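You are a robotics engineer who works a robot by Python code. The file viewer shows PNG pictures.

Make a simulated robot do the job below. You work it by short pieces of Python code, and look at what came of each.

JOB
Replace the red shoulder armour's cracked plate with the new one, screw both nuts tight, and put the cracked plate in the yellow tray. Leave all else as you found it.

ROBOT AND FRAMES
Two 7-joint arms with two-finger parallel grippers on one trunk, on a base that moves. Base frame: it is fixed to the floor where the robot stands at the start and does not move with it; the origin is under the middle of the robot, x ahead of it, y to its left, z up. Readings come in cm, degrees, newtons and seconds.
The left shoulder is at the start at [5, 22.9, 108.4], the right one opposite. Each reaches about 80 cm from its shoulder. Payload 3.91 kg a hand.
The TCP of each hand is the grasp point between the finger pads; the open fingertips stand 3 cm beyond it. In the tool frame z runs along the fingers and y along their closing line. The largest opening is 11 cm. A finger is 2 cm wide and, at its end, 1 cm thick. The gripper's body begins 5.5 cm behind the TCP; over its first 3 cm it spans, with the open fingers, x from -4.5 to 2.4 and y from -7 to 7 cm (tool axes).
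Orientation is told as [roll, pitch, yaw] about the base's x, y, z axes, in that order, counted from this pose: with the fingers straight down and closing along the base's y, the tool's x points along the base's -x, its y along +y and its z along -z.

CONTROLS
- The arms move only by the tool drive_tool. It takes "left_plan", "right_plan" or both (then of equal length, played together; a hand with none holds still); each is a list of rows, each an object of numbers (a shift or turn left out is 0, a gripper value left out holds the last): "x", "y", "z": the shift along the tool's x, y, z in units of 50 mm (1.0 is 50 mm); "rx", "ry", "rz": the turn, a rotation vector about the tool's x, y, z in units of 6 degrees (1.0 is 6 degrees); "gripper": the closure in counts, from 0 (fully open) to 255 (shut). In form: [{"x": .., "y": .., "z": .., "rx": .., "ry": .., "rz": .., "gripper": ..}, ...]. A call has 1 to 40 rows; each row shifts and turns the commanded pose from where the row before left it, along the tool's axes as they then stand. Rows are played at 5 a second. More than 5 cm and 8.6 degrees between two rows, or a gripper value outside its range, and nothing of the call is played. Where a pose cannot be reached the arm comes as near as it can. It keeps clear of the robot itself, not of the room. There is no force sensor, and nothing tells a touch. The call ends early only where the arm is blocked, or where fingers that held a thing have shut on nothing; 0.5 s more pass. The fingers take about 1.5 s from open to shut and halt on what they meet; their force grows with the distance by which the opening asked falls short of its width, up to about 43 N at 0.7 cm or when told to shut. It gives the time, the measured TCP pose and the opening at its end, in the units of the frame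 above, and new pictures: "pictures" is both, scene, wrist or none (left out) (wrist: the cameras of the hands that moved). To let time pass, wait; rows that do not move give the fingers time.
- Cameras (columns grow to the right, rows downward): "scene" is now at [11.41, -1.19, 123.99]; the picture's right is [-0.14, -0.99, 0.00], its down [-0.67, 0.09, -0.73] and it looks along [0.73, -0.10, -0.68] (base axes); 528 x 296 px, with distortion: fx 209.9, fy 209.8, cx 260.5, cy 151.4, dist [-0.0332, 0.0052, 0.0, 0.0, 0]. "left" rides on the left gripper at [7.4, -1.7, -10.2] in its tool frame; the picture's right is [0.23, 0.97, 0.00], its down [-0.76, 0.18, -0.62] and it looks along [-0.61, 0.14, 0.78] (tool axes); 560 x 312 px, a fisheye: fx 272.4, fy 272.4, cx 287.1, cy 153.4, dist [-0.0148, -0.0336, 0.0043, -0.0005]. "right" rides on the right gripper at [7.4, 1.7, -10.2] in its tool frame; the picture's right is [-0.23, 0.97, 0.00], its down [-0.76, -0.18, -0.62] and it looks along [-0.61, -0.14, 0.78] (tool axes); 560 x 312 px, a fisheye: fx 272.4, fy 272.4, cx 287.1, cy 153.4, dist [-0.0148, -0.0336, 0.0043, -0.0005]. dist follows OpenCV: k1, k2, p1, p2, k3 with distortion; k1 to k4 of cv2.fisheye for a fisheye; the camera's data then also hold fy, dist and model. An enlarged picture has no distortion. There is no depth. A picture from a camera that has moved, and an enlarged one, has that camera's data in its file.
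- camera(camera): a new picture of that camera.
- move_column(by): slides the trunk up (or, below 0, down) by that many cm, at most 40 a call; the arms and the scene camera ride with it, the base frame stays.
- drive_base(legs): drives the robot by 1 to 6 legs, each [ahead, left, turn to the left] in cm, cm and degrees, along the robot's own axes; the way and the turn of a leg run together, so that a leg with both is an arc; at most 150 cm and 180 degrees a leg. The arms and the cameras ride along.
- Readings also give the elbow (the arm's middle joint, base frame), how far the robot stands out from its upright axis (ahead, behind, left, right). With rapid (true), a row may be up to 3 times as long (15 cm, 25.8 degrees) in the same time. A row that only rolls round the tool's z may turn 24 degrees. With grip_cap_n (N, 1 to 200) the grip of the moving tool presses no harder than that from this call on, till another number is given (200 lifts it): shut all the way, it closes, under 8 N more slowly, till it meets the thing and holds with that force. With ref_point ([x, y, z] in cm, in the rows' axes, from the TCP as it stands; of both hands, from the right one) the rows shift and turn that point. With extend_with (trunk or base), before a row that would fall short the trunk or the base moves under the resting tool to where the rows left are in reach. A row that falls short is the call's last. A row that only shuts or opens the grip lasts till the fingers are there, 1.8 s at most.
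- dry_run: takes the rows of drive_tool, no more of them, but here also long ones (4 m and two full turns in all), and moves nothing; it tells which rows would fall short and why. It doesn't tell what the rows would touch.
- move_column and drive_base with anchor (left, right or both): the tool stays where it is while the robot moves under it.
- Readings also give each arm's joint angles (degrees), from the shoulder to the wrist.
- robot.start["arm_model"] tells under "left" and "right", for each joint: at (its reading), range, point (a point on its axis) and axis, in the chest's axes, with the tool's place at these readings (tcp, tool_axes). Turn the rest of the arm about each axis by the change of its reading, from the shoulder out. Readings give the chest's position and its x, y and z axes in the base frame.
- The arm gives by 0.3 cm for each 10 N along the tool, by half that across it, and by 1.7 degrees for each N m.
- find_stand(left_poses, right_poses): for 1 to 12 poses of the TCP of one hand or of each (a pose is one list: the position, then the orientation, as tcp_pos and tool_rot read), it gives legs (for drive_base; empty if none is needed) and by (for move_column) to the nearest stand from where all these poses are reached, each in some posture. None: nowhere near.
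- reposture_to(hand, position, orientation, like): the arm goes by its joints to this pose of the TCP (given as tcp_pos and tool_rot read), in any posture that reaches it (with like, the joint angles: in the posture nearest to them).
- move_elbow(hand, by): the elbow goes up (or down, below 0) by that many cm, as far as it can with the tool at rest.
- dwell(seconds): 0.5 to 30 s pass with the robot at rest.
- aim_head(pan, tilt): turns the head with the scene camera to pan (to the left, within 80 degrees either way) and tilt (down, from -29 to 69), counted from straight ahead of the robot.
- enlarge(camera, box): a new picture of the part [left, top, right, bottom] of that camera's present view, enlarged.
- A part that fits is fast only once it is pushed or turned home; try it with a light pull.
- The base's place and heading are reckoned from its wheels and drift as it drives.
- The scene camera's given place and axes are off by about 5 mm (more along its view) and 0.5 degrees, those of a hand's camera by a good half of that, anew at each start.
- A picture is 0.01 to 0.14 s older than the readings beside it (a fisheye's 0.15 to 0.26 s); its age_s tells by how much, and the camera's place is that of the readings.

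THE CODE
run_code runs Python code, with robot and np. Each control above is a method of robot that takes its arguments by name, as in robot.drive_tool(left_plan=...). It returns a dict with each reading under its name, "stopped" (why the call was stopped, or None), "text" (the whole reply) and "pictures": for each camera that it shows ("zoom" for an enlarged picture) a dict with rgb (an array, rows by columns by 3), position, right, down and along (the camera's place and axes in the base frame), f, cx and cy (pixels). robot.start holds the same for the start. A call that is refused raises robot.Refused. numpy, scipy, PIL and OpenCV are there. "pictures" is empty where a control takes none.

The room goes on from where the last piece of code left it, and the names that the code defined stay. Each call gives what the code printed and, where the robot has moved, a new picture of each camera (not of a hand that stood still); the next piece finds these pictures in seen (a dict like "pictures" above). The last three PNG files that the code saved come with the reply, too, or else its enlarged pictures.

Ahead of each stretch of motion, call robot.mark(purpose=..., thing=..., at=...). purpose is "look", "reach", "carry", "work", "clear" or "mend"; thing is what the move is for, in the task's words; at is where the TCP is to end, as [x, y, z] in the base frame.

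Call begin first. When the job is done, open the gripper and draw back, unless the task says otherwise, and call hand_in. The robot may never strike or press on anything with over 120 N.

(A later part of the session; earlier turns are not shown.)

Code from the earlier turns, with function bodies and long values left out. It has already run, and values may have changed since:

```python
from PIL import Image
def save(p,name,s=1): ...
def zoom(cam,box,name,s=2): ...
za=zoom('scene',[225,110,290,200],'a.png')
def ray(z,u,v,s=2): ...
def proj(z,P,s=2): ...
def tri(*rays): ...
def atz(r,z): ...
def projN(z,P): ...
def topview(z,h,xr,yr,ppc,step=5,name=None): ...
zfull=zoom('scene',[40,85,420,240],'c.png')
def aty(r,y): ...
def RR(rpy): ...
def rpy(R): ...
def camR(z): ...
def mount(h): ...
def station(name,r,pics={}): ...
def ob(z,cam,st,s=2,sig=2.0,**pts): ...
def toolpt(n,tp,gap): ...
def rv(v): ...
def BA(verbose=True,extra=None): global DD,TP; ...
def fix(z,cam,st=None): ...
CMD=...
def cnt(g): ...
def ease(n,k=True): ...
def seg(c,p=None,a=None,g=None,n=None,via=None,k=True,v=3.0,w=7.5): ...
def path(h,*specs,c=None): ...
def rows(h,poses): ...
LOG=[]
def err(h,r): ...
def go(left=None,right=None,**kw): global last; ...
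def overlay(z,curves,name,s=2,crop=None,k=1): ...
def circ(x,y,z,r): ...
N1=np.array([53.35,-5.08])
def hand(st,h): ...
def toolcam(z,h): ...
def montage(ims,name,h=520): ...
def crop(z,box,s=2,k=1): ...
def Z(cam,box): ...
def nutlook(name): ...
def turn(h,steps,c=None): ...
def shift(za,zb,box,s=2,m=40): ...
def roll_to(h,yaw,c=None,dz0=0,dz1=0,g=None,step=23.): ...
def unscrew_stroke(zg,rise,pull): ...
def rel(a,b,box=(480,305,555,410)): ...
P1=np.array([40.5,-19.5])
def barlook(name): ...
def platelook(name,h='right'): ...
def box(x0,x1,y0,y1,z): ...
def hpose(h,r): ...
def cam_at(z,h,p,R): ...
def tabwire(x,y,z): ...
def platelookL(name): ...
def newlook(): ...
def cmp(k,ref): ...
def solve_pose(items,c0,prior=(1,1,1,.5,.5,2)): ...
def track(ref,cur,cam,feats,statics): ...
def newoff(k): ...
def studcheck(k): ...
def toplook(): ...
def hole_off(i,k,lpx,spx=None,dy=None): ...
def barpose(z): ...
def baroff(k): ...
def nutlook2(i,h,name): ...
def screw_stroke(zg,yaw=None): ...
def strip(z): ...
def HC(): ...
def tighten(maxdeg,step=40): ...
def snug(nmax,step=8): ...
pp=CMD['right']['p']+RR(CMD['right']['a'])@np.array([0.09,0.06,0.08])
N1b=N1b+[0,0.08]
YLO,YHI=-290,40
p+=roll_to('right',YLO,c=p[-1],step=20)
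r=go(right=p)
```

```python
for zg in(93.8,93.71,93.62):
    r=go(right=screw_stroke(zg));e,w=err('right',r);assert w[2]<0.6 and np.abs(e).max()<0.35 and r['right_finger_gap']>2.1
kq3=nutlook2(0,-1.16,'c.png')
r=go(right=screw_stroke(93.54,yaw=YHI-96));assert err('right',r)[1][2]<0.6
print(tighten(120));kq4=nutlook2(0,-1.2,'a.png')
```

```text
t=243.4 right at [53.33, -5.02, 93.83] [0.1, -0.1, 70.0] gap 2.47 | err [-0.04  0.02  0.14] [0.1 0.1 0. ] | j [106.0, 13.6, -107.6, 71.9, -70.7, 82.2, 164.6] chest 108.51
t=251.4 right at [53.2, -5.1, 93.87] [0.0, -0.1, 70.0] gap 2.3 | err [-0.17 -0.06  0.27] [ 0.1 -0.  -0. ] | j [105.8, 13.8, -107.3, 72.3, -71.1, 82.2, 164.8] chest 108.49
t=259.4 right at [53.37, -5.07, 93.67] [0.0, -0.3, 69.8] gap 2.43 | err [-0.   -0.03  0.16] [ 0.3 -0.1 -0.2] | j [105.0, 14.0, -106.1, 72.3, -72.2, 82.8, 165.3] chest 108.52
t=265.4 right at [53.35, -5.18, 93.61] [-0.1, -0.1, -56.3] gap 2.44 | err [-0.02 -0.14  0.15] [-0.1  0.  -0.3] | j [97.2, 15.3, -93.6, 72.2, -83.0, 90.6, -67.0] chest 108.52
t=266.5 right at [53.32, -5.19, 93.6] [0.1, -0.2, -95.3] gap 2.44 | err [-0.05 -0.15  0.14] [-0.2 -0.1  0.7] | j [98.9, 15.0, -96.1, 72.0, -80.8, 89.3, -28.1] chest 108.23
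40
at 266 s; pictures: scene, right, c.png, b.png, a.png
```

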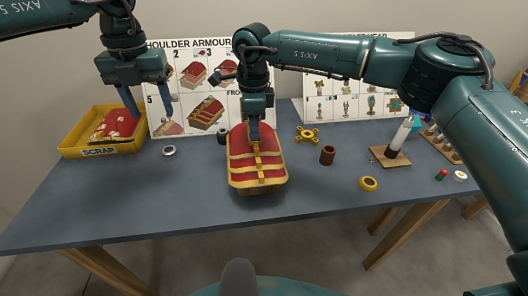

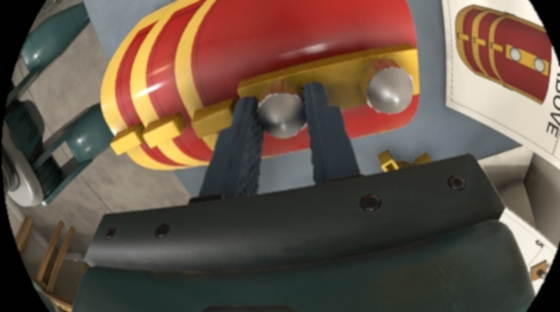

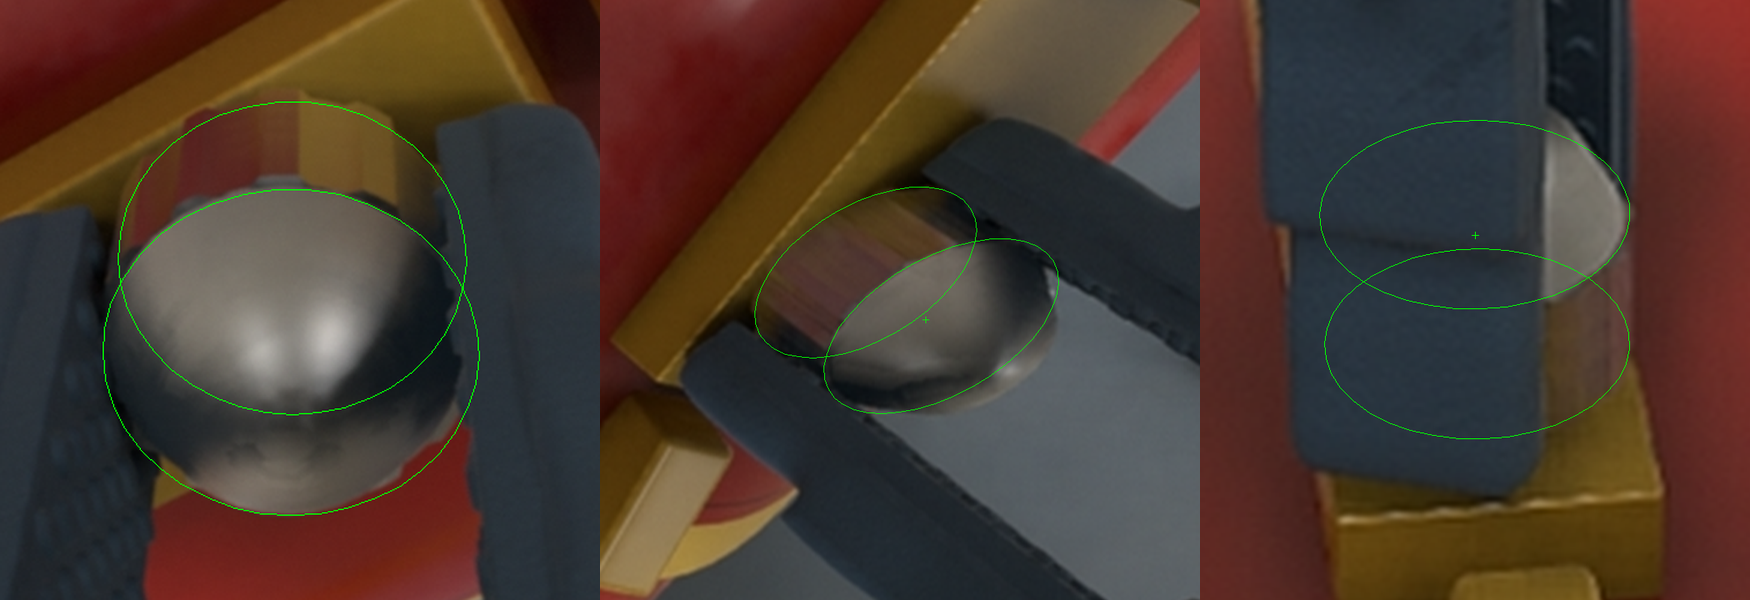

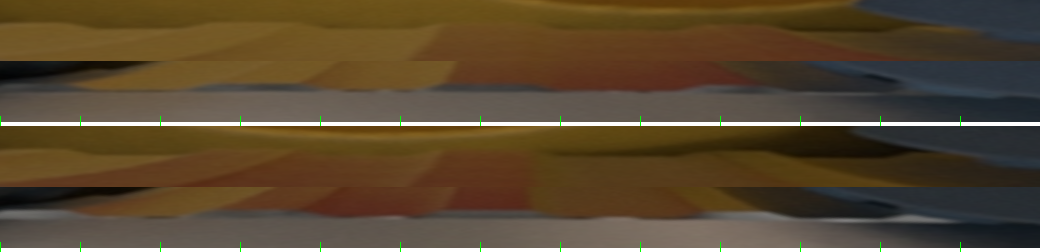

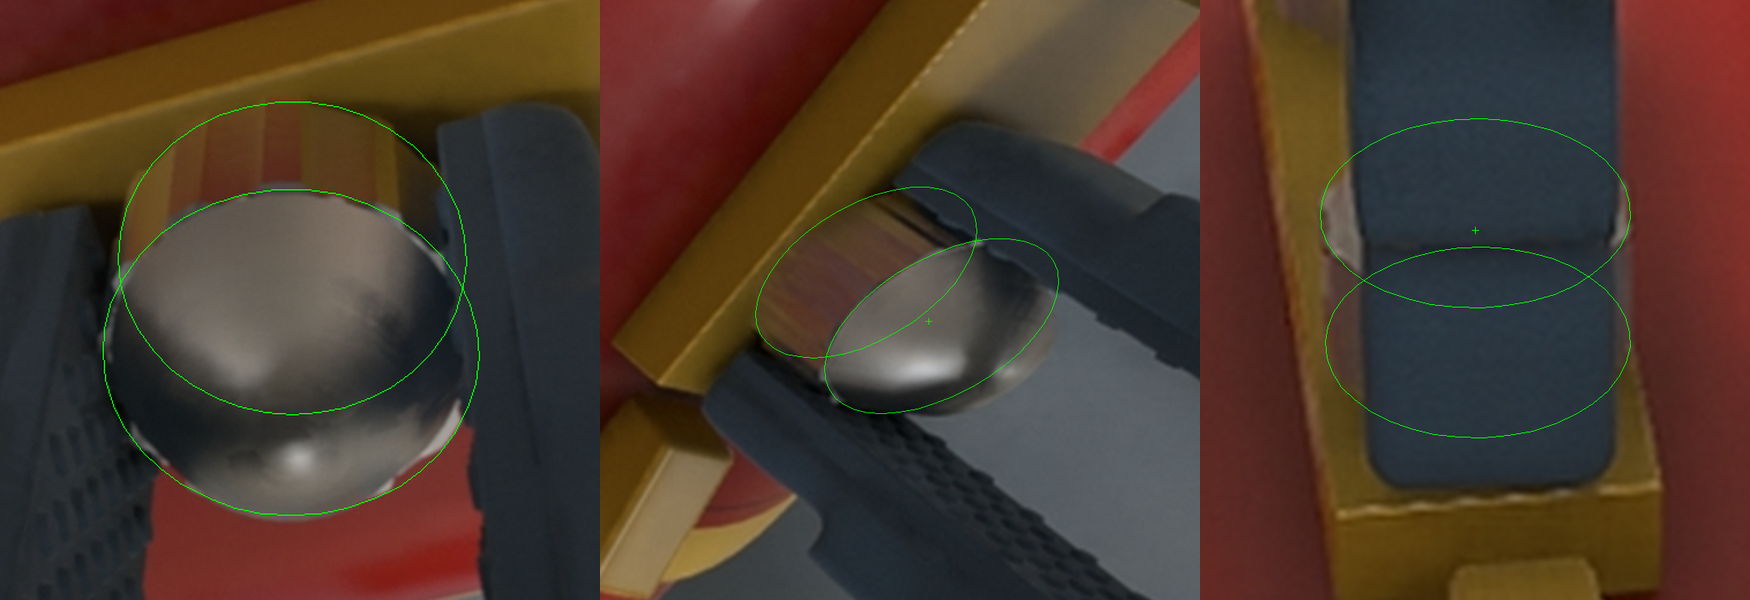

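```python
snug(4,step=11)
```

```text
t=267.1 right at [53.23, -5.14, 93.64] [-0.1, -0.2, -106.1] gap 2.46 | err [-0.14 -0.1   0.18] [-0.2  0.2  0.9] | j [99.1, 14.8, -96.4, 71.8, -80.4, 89.2, -17.4] chest 108.23
slip -1.375 0.55
t=268.0 right at [53.25, -5.11, 93.64] [0.1, -0.1, -117.9] gap 2.45 | err [-0.12 -0.07  0.18] [-0.1 -0.   0.1] | j [99.3, 14.8, -96.8, 71.9, -80.2, 88.8, -5.7] chest 108.23
slip -0.75 0.13
t=268.8 right at [53.27, -5.12, 93.64] [0.0, -0.1, -128.5] gap 2.34 | err [-0.1  -0.08  0.18] [-0.1  0.1  0.5] | j [99.5, 14.8, -97.1, 71.9, -79.8, 88.6, 4.7] chest 108.23
slip -8.75 0.39
at 269 s; pictures: scene, right, b.png
```

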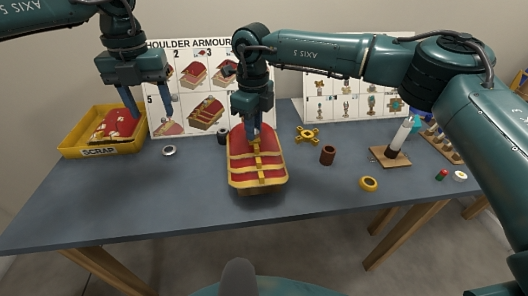

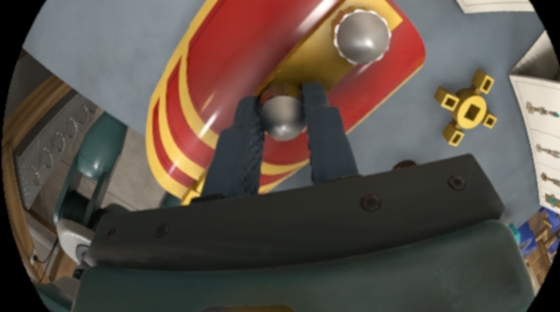

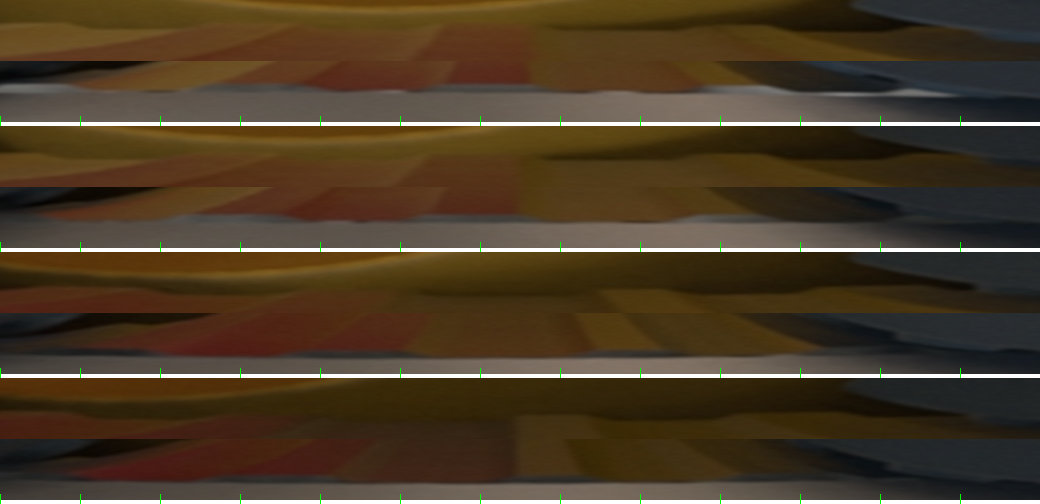

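```python
S=[strip(HC())]
for i in range(4):
    r=go(right=turn('right',[-4,-4,0]));S.append(strip(HC()))
    if err('right',r)[1][2]>1.15 or (i>0 and r['right_finger_gap']>2.41): break
Image.fromarray(np.vstack(S)).save('b.png')
```

```text
t=269.4 right at [53.28, -5.12, 93.64] [0.0, -0.2, -135.8] gap 2.33 | err [-0.09 -0.08  0.18] [-0.1  0.1  1.2] | j [99.6, 14.8, -97.3, 71.8, -79.7, 88.5, 12.1] chest 108.23
at 269 s; pictures: scene, right, b.png
```

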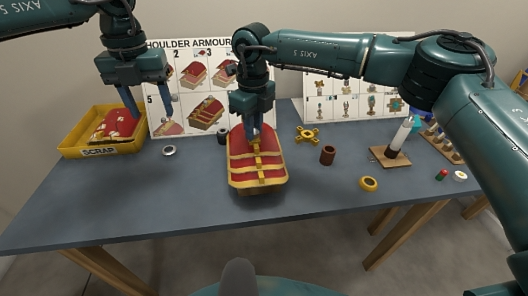

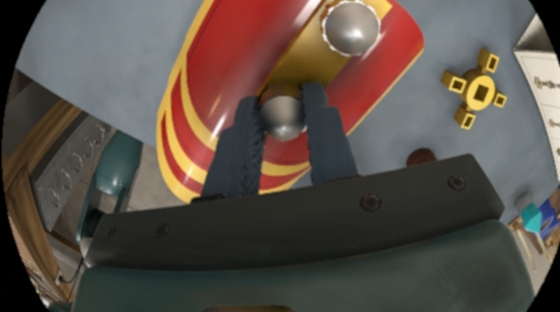

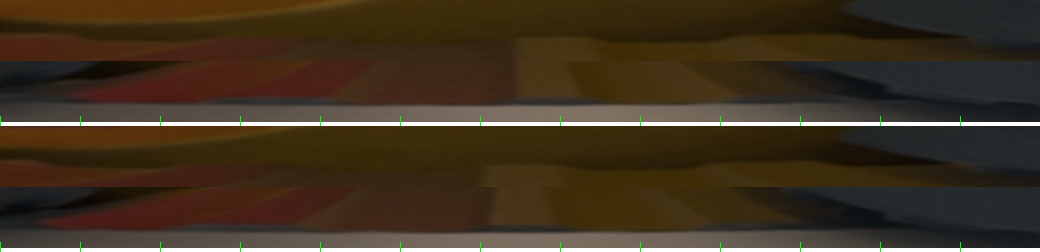

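```python
S=[strip(HC())]
for i in range(2):
    r=go(right=turn('right',[-4,-4,0]));S.append(strip(HC()))
    if r['right_finger_gap']>2.41: break
Image.fromarray(np.vstack(S)).save('b.png')
```

```text
t=270.3 right at [53.43, -5.04, 93.63] [0.1, -0.1, -143.7] gap 2.34 | err [0.06 0.   0.17] [-0.1  0.   1.3] | j [99.8, 14.8, -97.6, 71.8, -79.4, 88.3, 19.9] chest 108.23
t=271.1 right at [53.42, -5.06, 93.63] [0.0, -0.2, -151.8] gap 2.37 | err [ 0.05 -0.02  0.17] [-0.1  0.2  1.2] | j [100.0, 14.8, -97.9, 71.8, -79.2, 88.1, 28.0] chest 108.23
at 271 s; pictures: scene, right, b.png
```

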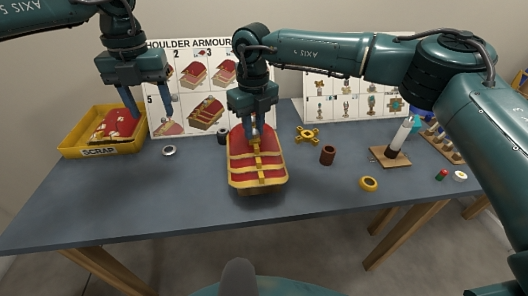

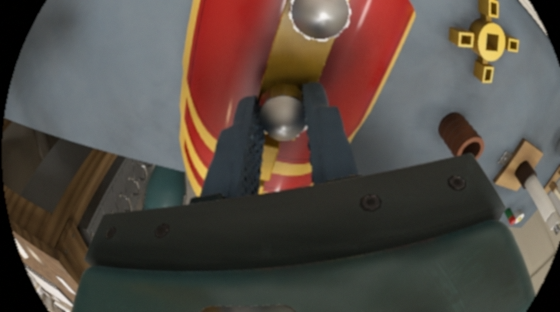

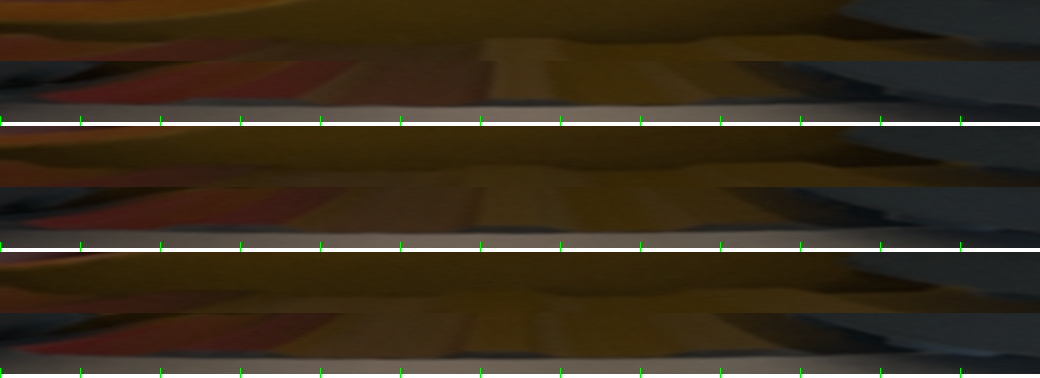

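```python
robot.mark(purpose='clear',thing='near nut',at=[46,-20,104])
c=CMD['right']['p']
r=go(right=path('right',dict(g=3.9,n=1),dict(p=[c[0],c[1],97.2],n=2),dict(p=[46,-20,104],g=11,n=8,via=[[53,-7,102]]),dict(n=1)))
zf=Z('scene',[225,110,290,200]);montage([crop(za,(250,0,800,592)),crop(zf,(250,0,800,592))],'a.png',h=800)
kf=nutlook2(0,-1.2,'b.png')
zff=Z('scene',[40,85,420,240]);im=Image.new('RGB',(1056,1184));im.paste(crop(zfull,(0,0,1056,592)),(0,0));im.paste(crop(zff,(0,0,1056,592)),(0,592));im.save('c.png')
print([x['stopped'] for x in LOG if x['stopped']])
```

```text
t=274.1 right at [45.92, -20.02, 104.18] [0.0, -0.1, -152.7] gap 10.99 | err [-0.08 -0.02  0.18] [-0.   0.1  0.3] | j [112.5, 43.3, -93.5, 96.2, -72.4, 100.0, 26.8] chest 108.34
[]
at 274 s; pictures: scene, right, a.png, b.png, c.png
```

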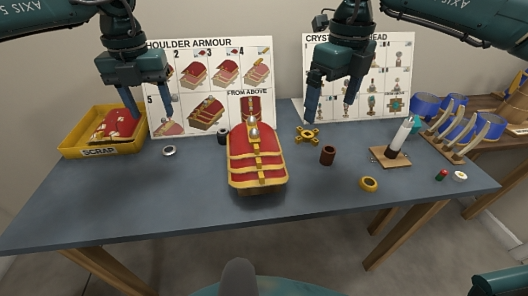

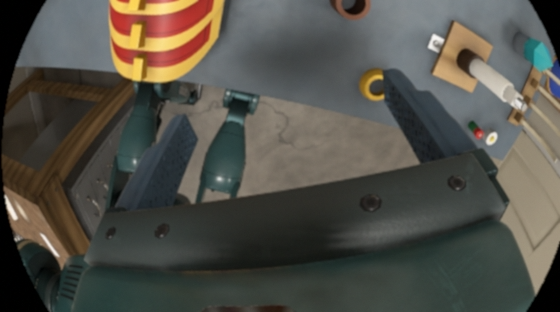

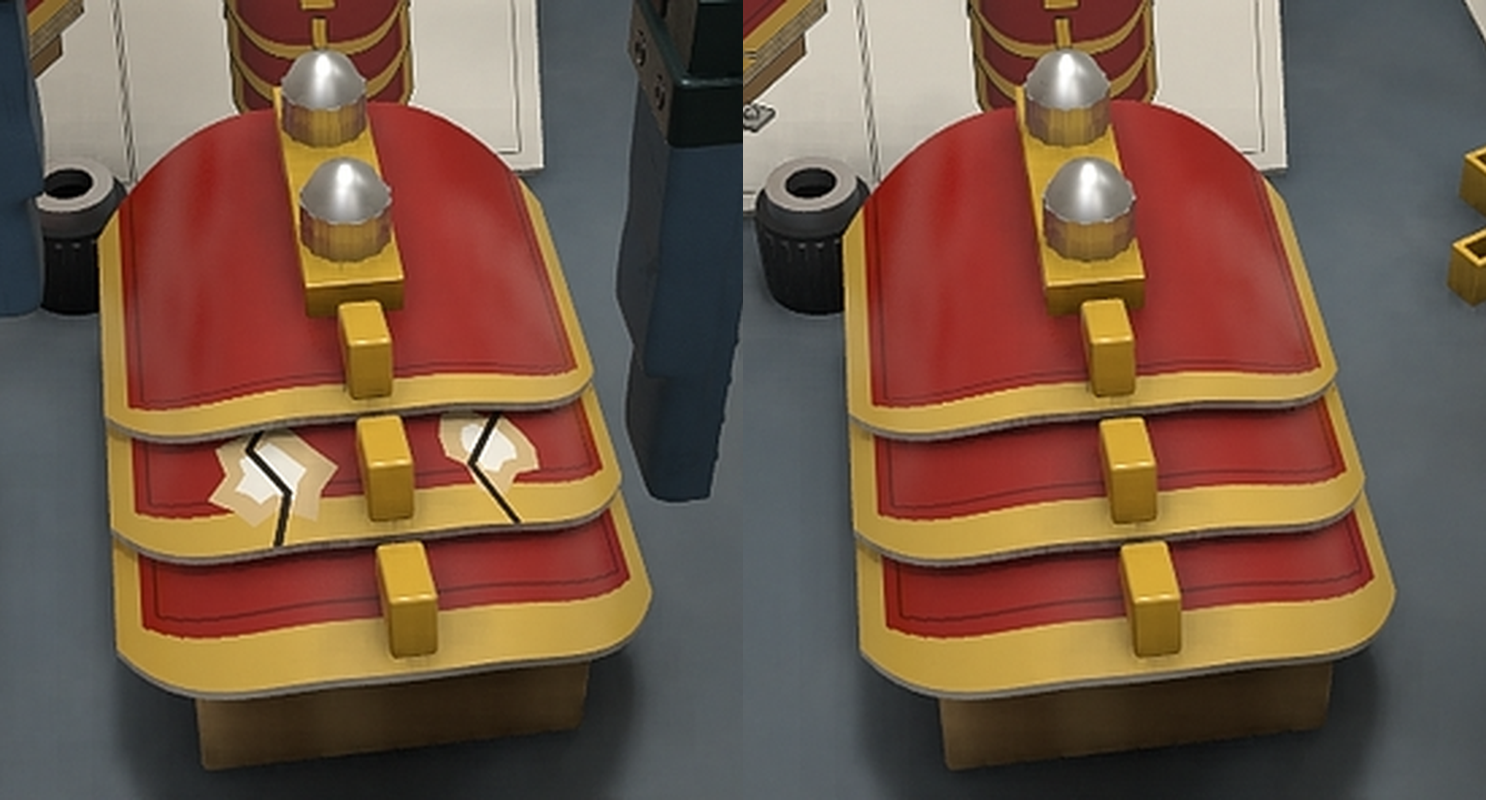

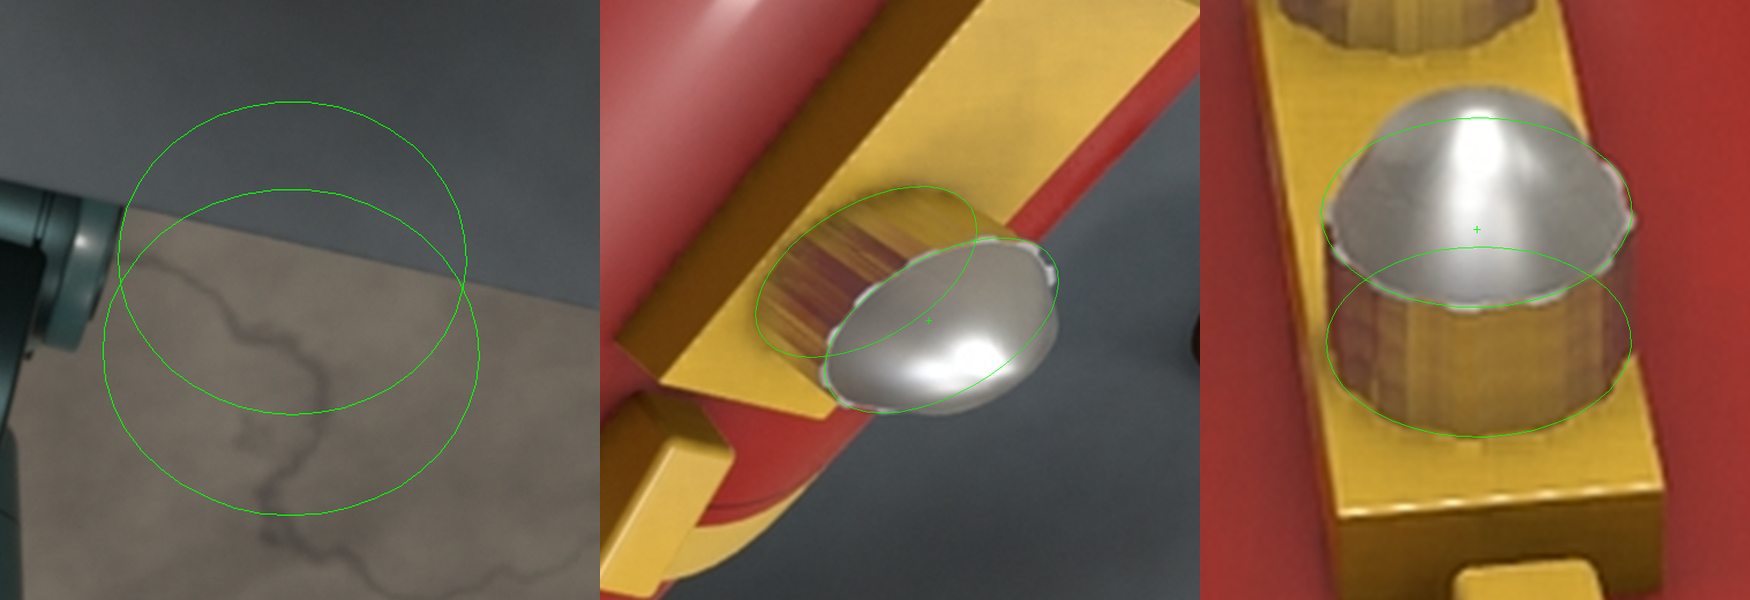

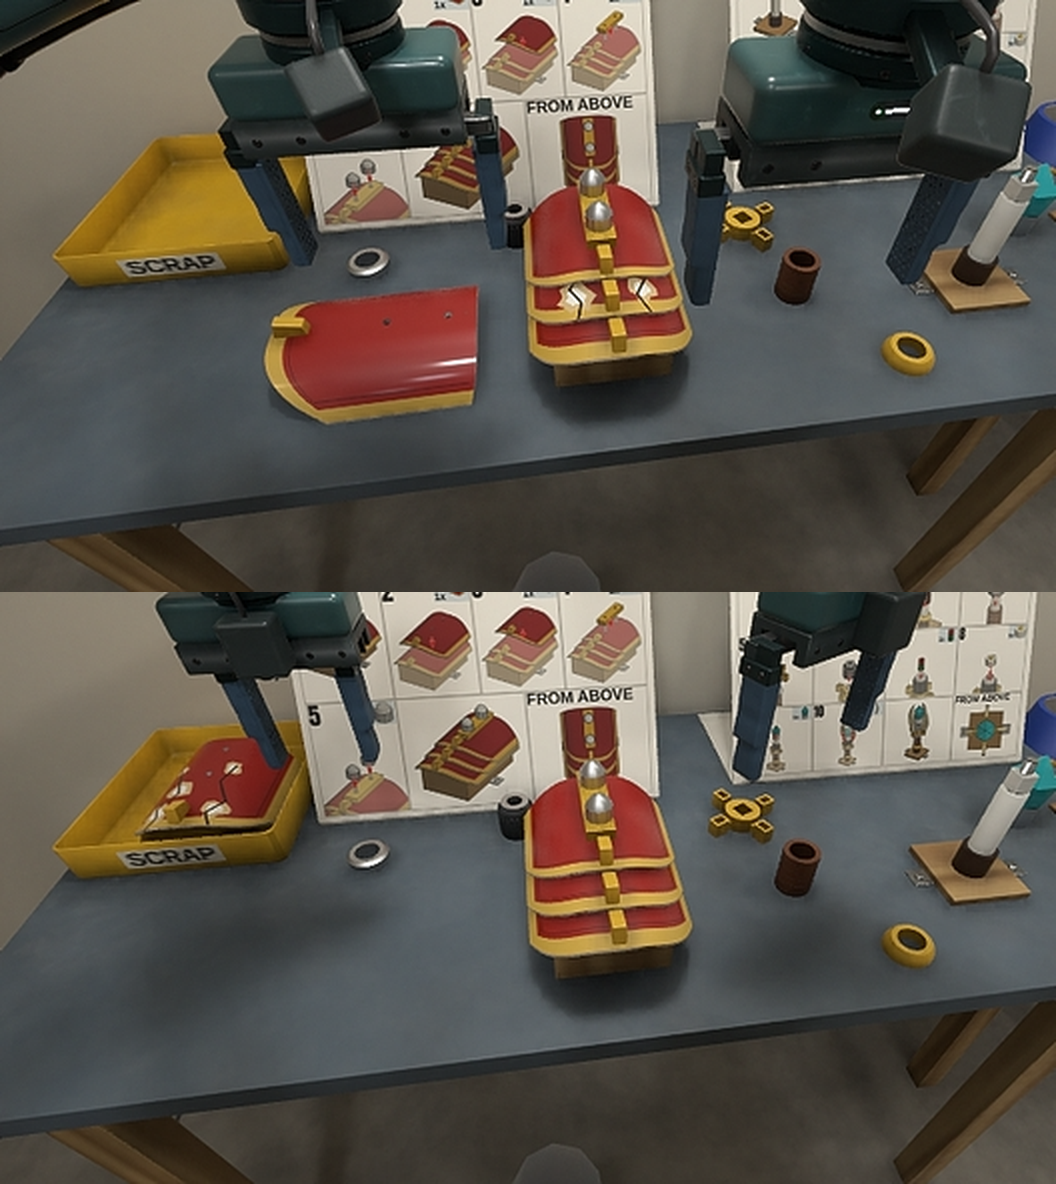

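Request:
hand_in()

```text
Handed in.
```

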